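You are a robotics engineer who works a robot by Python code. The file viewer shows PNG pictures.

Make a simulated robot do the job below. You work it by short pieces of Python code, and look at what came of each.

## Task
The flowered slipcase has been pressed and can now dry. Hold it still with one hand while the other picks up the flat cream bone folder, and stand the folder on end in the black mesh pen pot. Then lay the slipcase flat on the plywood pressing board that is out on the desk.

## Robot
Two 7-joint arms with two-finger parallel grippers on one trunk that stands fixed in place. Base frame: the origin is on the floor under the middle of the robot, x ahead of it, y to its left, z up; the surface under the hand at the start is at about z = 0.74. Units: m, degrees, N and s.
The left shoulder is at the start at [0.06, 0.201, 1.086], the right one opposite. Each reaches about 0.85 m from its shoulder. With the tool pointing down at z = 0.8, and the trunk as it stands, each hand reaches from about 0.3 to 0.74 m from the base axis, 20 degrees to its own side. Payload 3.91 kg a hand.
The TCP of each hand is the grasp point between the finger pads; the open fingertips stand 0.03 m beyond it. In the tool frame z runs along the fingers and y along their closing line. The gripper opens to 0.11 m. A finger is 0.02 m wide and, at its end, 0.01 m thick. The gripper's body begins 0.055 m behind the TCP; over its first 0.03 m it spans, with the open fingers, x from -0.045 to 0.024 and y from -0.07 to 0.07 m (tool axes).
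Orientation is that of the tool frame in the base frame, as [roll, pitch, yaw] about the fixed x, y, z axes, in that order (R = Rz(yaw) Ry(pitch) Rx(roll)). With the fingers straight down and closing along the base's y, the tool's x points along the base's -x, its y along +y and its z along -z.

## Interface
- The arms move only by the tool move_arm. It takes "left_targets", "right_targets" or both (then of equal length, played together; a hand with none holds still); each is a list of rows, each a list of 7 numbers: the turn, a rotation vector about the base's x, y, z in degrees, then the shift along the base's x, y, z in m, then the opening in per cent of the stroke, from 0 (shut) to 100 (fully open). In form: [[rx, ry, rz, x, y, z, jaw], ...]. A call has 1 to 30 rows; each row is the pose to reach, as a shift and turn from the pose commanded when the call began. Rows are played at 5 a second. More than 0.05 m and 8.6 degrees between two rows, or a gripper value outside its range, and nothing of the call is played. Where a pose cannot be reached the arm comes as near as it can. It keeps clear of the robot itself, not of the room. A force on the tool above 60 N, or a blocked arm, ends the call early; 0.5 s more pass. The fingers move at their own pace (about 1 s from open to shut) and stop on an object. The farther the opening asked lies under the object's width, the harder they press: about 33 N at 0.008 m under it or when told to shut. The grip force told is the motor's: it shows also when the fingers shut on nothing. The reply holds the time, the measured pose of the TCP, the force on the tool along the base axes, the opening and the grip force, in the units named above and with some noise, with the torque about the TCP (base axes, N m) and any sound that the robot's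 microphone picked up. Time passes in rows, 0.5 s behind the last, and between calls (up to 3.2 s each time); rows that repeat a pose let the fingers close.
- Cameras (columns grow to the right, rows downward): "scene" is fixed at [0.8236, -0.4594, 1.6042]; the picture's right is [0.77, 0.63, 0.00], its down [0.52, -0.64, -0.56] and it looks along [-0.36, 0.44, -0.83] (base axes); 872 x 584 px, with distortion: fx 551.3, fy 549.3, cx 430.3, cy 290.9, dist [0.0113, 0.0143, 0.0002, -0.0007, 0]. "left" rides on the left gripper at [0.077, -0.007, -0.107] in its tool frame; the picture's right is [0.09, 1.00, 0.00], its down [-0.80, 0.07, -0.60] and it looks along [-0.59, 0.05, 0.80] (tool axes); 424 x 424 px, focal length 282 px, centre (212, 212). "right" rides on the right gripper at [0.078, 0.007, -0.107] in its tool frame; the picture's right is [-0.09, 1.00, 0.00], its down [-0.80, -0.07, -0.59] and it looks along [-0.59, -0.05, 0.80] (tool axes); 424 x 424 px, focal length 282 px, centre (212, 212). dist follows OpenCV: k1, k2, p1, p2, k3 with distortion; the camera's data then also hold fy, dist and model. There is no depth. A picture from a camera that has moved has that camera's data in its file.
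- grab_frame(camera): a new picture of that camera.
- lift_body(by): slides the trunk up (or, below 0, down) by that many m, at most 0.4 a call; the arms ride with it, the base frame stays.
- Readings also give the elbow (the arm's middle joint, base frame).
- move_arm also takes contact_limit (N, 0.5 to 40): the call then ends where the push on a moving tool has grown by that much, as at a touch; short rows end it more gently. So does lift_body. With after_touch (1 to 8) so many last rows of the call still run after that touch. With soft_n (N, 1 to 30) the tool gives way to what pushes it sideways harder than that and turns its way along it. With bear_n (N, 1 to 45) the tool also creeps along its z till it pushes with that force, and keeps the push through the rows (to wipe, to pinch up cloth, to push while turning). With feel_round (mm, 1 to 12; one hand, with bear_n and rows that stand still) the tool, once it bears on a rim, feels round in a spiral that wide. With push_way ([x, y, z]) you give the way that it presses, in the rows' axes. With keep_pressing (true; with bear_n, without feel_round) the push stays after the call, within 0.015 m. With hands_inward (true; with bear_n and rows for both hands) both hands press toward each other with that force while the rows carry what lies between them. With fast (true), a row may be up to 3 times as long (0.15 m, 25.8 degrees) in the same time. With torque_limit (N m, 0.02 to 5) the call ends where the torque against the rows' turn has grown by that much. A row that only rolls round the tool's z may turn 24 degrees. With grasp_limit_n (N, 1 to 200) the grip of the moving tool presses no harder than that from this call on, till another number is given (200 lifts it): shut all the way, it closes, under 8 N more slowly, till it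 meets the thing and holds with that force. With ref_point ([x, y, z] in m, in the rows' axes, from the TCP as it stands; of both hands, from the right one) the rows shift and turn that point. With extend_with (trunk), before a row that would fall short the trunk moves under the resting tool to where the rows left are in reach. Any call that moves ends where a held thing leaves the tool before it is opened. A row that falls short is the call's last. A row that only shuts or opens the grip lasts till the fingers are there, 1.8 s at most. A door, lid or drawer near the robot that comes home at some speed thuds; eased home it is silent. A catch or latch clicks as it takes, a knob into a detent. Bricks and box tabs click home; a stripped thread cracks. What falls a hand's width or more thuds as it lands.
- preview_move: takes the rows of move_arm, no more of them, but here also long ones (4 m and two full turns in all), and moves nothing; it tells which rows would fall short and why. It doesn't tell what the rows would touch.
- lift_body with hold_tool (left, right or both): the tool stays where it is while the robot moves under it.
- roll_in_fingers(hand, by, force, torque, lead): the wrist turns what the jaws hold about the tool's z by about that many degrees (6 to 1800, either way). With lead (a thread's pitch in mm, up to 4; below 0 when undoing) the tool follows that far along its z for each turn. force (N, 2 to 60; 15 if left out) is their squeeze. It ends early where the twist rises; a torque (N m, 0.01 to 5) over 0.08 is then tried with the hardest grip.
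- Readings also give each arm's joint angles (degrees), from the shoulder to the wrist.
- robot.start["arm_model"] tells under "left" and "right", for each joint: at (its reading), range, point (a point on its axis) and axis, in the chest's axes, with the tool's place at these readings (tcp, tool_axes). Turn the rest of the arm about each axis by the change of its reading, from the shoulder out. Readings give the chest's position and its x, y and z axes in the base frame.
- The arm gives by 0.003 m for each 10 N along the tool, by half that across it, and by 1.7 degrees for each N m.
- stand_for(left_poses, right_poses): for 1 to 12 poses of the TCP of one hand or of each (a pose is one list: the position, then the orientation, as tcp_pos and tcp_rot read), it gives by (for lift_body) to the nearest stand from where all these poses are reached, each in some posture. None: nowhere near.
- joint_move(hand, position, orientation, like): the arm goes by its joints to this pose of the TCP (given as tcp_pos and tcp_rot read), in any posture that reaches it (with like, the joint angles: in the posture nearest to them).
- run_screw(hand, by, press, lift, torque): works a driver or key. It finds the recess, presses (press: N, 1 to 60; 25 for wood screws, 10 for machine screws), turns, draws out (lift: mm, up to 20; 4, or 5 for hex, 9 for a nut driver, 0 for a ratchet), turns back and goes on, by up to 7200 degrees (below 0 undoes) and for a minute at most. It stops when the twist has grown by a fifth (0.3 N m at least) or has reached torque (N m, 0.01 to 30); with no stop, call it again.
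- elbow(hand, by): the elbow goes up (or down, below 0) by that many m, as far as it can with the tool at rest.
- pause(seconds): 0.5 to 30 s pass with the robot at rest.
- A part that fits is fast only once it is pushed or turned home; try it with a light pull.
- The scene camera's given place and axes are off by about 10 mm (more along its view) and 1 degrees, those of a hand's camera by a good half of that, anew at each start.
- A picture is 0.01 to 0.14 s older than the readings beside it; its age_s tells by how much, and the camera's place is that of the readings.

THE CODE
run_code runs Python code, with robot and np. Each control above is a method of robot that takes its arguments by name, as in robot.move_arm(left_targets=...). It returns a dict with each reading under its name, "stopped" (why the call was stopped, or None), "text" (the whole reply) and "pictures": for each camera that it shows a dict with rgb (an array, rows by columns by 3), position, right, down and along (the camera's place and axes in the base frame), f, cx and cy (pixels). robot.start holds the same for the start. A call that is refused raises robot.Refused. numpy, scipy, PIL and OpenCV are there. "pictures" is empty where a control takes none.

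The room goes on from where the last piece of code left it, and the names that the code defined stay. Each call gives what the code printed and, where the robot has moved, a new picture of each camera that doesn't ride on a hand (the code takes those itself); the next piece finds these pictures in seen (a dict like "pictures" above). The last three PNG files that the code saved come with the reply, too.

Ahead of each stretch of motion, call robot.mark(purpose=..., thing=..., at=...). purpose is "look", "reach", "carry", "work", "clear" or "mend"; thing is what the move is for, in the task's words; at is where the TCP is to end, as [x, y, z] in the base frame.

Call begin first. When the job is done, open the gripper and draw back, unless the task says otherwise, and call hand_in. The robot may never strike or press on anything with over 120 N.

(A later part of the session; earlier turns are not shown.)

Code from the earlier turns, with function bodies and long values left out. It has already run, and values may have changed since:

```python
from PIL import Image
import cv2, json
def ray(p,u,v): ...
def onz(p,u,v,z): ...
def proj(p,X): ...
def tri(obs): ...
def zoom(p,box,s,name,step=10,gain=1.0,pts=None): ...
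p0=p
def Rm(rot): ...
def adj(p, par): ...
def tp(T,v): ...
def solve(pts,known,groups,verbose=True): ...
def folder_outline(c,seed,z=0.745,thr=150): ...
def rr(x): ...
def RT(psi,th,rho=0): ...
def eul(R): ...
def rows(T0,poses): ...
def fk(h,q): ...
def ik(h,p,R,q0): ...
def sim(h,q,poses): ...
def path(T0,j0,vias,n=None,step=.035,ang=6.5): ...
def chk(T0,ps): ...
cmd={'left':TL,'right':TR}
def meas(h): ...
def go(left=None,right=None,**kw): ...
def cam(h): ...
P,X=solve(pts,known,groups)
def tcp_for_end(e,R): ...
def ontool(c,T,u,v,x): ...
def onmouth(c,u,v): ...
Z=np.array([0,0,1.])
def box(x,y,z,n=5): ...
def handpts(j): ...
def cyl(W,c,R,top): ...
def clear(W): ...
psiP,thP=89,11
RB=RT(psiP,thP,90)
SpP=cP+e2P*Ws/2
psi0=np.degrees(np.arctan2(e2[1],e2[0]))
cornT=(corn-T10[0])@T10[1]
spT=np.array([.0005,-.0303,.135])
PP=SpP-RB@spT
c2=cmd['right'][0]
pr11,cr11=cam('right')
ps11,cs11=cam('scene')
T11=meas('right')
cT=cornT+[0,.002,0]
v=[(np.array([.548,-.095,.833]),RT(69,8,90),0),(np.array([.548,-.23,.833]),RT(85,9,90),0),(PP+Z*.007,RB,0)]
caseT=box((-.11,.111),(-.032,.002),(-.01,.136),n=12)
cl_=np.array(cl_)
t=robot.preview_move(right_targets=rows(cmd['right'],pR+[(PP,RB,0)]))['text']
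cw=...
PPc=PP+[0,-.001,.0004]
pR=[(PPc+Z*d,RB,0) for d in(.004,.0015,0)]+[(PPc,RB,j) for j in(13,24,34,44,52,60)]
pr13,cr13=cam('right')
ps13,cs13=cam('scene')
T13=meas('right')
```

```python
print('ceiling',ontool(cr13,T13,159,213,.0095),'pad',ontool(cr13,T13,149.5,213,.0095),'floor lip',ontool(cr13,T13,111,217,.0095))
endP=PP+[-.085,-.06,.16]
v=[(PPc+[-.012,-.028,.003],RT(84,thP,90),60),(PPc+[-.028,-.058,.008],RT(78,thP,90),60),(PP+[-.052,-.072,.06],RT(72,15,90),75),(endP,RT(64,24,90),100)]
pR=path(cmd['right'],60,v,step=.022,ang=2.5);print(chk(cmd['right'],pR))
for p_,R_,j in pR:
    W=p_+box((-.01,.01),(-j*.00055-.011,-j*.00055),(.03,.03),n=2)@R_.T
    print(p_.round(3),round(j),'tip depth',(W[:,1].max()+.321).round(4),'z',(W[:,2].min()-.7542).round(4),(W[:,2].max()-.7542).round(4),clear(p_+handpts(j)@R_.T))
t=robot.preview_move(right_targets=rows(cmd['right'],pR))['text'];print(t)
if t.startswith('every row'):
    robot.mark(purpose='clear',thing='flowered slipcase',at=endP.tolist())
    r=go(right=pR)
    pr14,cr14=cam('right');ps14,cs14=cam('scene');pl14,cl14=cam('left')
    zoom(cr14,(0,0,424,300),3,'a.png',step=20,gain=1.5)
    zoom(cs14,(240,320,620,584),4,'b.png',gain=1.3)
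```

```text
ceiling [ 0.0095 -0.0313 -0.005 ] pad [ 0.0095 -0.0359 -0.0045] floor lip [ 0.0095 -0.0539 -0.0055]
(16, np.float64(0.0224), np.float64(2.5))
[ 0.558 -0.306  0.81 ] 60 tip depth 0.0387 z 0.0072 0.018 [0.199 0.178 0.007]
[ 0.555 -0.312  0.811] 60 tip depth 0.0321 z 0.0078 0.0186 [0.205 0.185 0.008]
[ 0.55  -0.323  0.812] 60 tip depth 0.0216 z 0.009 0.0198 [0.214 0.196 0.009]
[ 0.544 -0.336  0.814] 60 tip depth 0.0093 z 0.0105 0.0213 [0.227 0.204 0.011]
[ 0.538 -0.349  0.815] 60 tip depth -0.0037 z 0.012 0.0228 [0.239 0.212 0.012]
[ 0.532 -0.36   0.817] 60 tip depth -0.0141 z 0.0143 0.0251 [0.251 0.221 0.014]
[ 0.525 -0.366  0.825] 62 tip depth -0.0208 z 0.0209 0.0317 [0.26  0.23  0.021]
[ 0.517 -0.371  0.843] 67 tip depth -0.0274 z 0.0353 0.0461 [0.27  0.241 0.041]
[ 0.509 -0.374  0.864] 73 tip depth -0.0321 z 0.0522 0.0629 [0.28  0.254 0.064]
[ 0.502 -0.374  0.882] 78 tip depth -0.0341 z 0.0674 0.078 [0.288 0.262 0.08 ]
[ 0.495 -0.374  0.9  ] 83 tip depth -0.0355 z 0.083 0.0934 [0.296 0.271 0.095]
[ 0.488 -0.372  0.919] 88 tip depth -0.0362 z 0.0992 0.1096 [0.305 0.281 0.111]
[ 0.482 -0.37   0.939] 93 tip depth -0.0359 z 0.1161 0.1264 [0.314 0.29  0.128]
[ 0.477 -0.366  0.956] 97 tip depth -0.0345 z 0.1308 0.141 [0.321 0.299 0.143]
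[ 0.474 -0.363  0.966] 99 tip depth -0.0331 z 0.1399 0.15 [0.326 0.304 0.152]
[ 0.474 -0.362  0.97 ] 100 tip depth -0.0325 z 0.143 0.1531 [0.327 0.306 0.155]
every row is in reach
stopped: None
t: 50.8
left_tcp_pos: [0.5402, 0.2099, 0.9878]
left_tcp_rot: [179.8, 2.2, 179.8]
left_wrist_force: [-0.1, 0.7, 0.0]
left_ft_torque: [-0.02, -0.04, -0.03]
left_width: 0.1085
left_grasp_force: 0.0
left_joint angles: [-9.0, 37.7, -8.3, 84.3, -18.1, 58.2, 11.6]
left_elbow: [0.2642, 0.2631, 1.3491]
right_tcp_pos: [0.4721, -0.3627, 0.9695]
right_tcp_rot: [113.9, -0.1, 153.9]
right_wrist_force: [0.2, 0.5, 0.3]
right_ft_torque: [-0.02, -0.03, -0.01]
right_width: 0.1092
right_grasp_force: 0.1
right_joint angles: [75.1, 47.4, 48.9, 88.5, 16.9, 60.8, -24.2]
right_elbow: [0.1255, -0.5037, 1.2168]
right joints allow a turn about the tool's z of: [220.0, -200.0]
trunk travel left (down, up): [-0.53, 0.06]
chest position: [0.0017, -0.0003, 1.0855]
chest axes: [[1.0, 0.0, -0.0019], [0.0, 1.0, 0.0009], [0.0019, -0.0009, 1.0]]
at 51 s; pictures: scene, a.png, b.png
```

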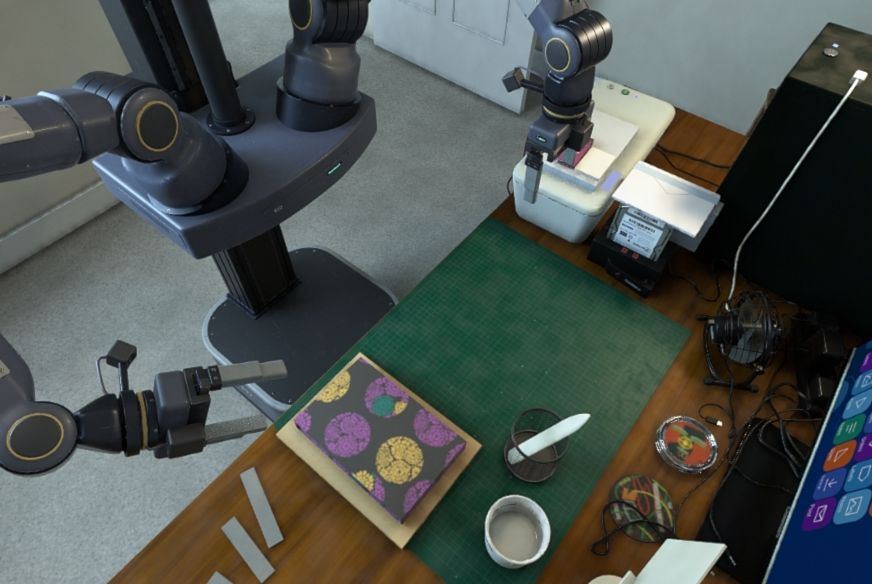

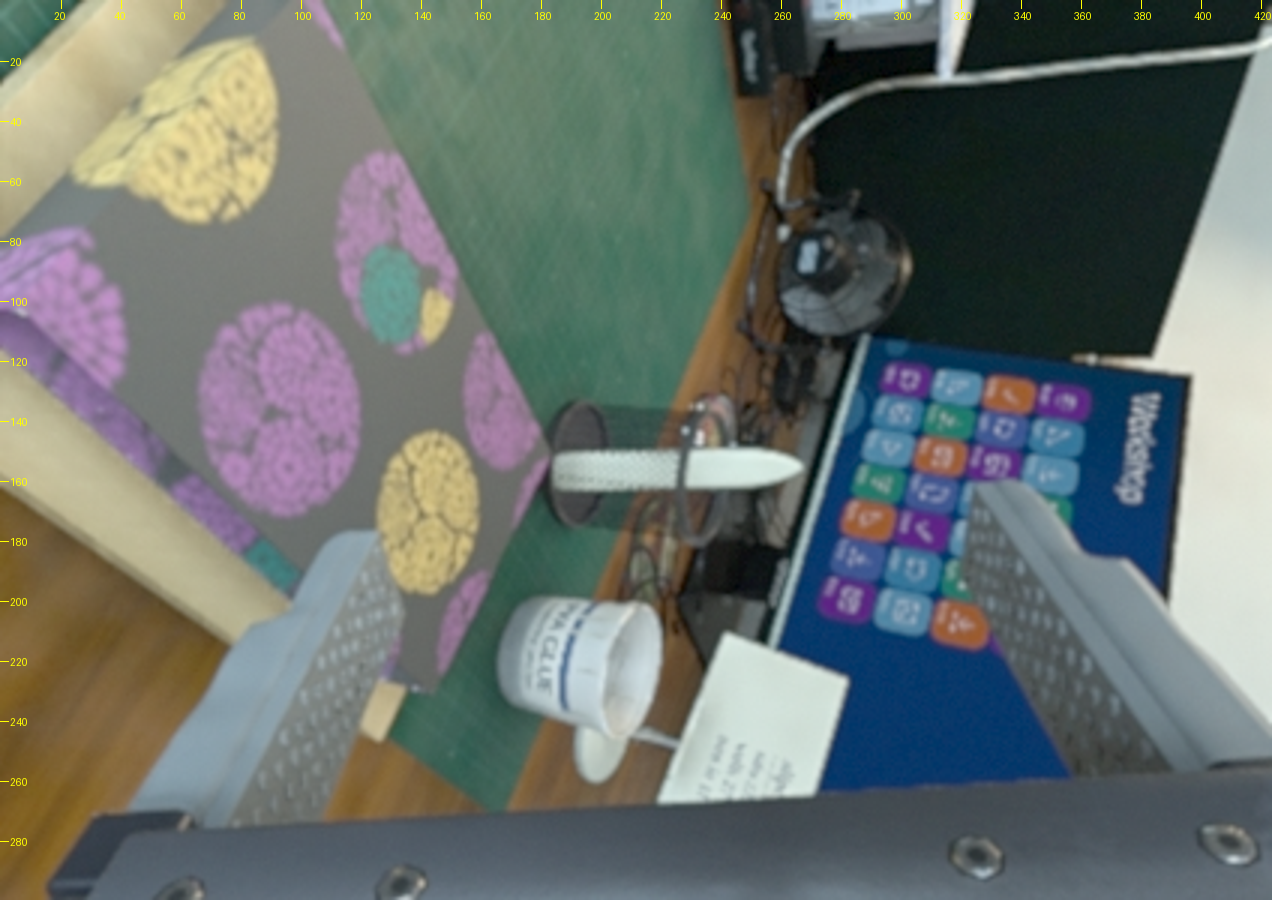

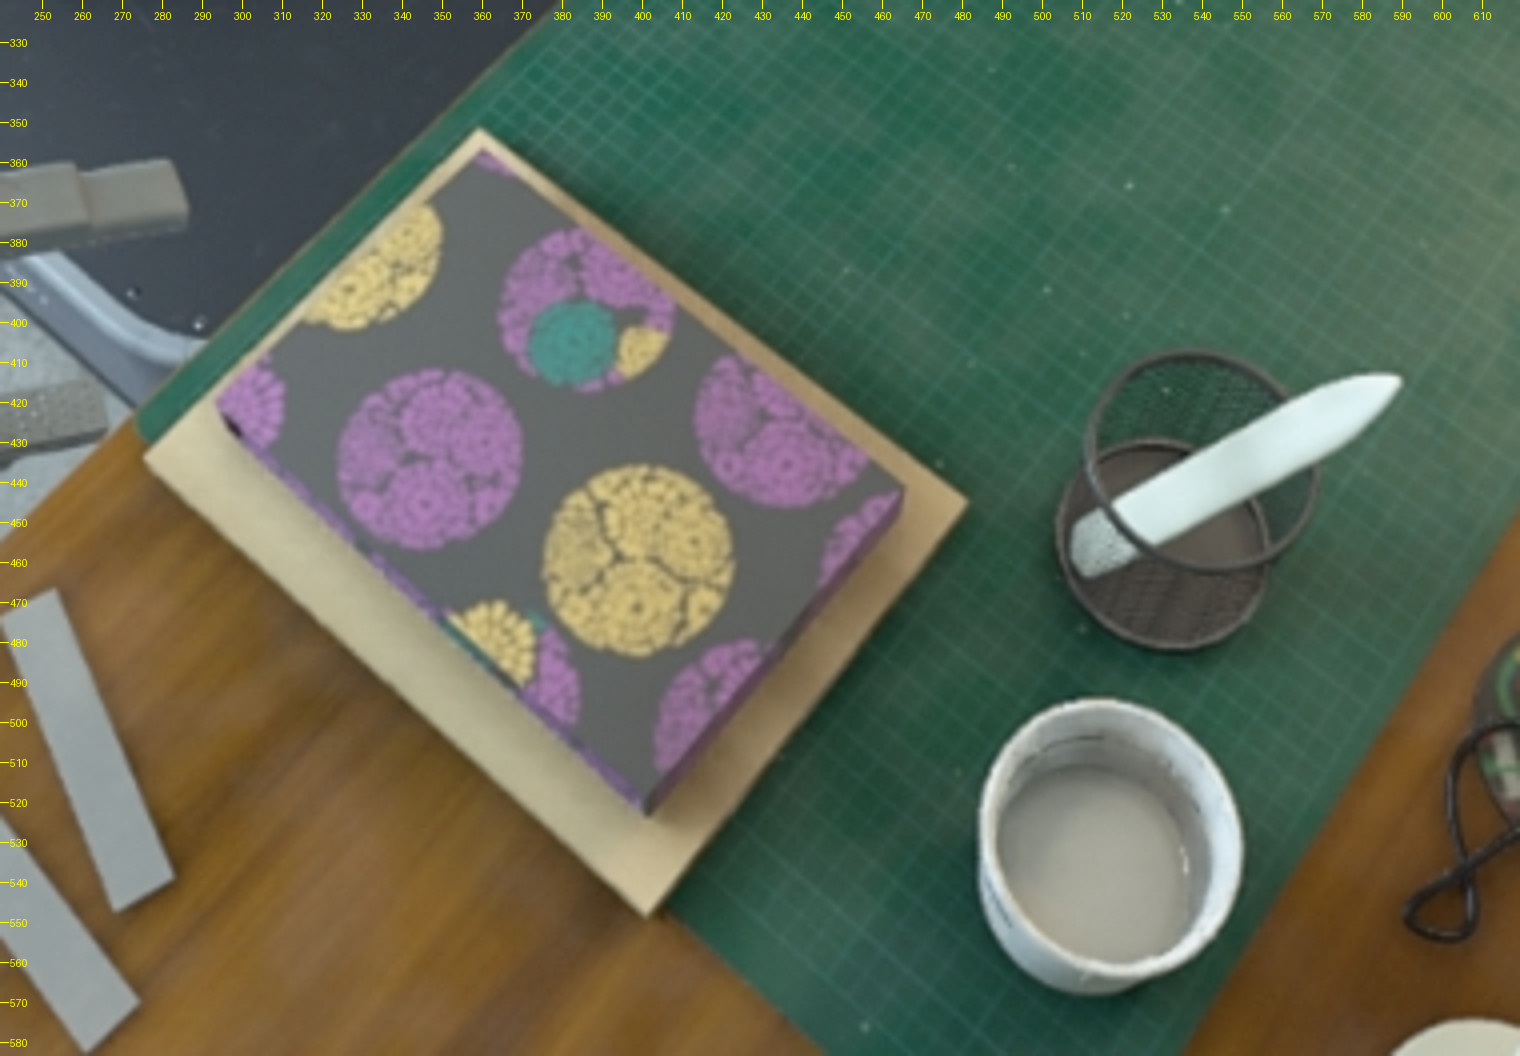

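```python
Q=np.array([onz(cs14,*uv,.7862) for uv in[(293.5,419.5),(360,356),(465.7,441),(400.5,519)]]);print(Q.round(3))
print([X[k].round(3) for k in('b4','b1','b2','b3')])
print('top z',tri([(cs14,343,433.5),(cr14,91,137)])[0].round(3),tri([(cs14,382.5,405),(cr14,129.5,97)])[0].round(3),tri([(cs14,393.5,458.5),(cr14,140.5,168)])[0].round(3))
a=cv2.GaussianBlur(p0['rgb'],(5,5),0).astype(float);b=cv2.GaussianBlur(ps14['rgb'],(5,5),0).astype(float)
Image.fromarray(np.clip(np.abs(a-b)*3,0,255).astype(np.uint8)).save('d.png')
```

```text
[[ 0.449 -0.315  0.786]
 [ 0.451 -0.171  0.786]
 [ 0.673 -0.175  0.786]
 [ 0.67  -0.321  0.786]]
[array([ 0.431, -0.344,  0.754]), array([ 0.43 , -0.154,  0.754]), array([ 0.691, -0.154,  0.754]), array([ 0.691, -0.345,  0.754])]
top z [ 0.524 -0.284  0.789] [ 0.538 -0.212  0.787] [ 0.607 -0.263  0.788]
at 51 s; pictures: d.png
```

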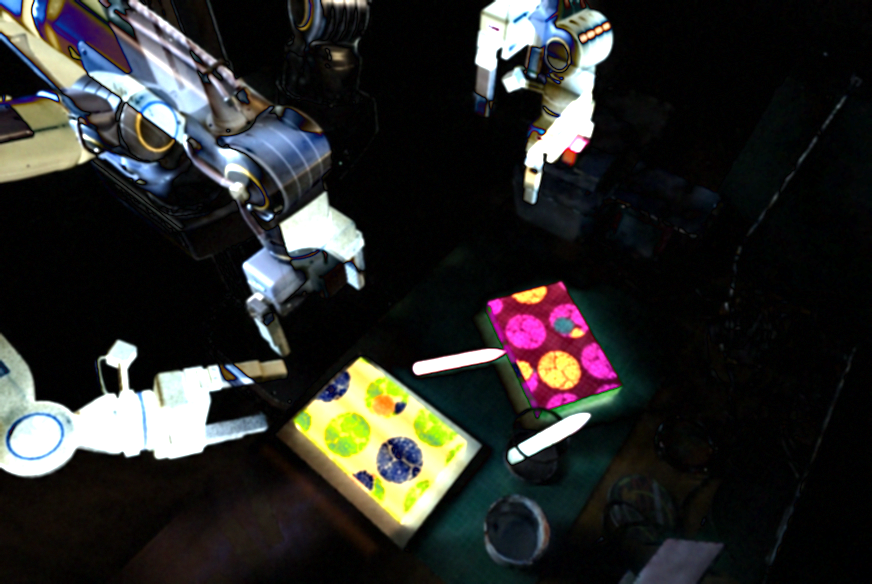

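Request:
hand_in()

```text
Handed in.
```

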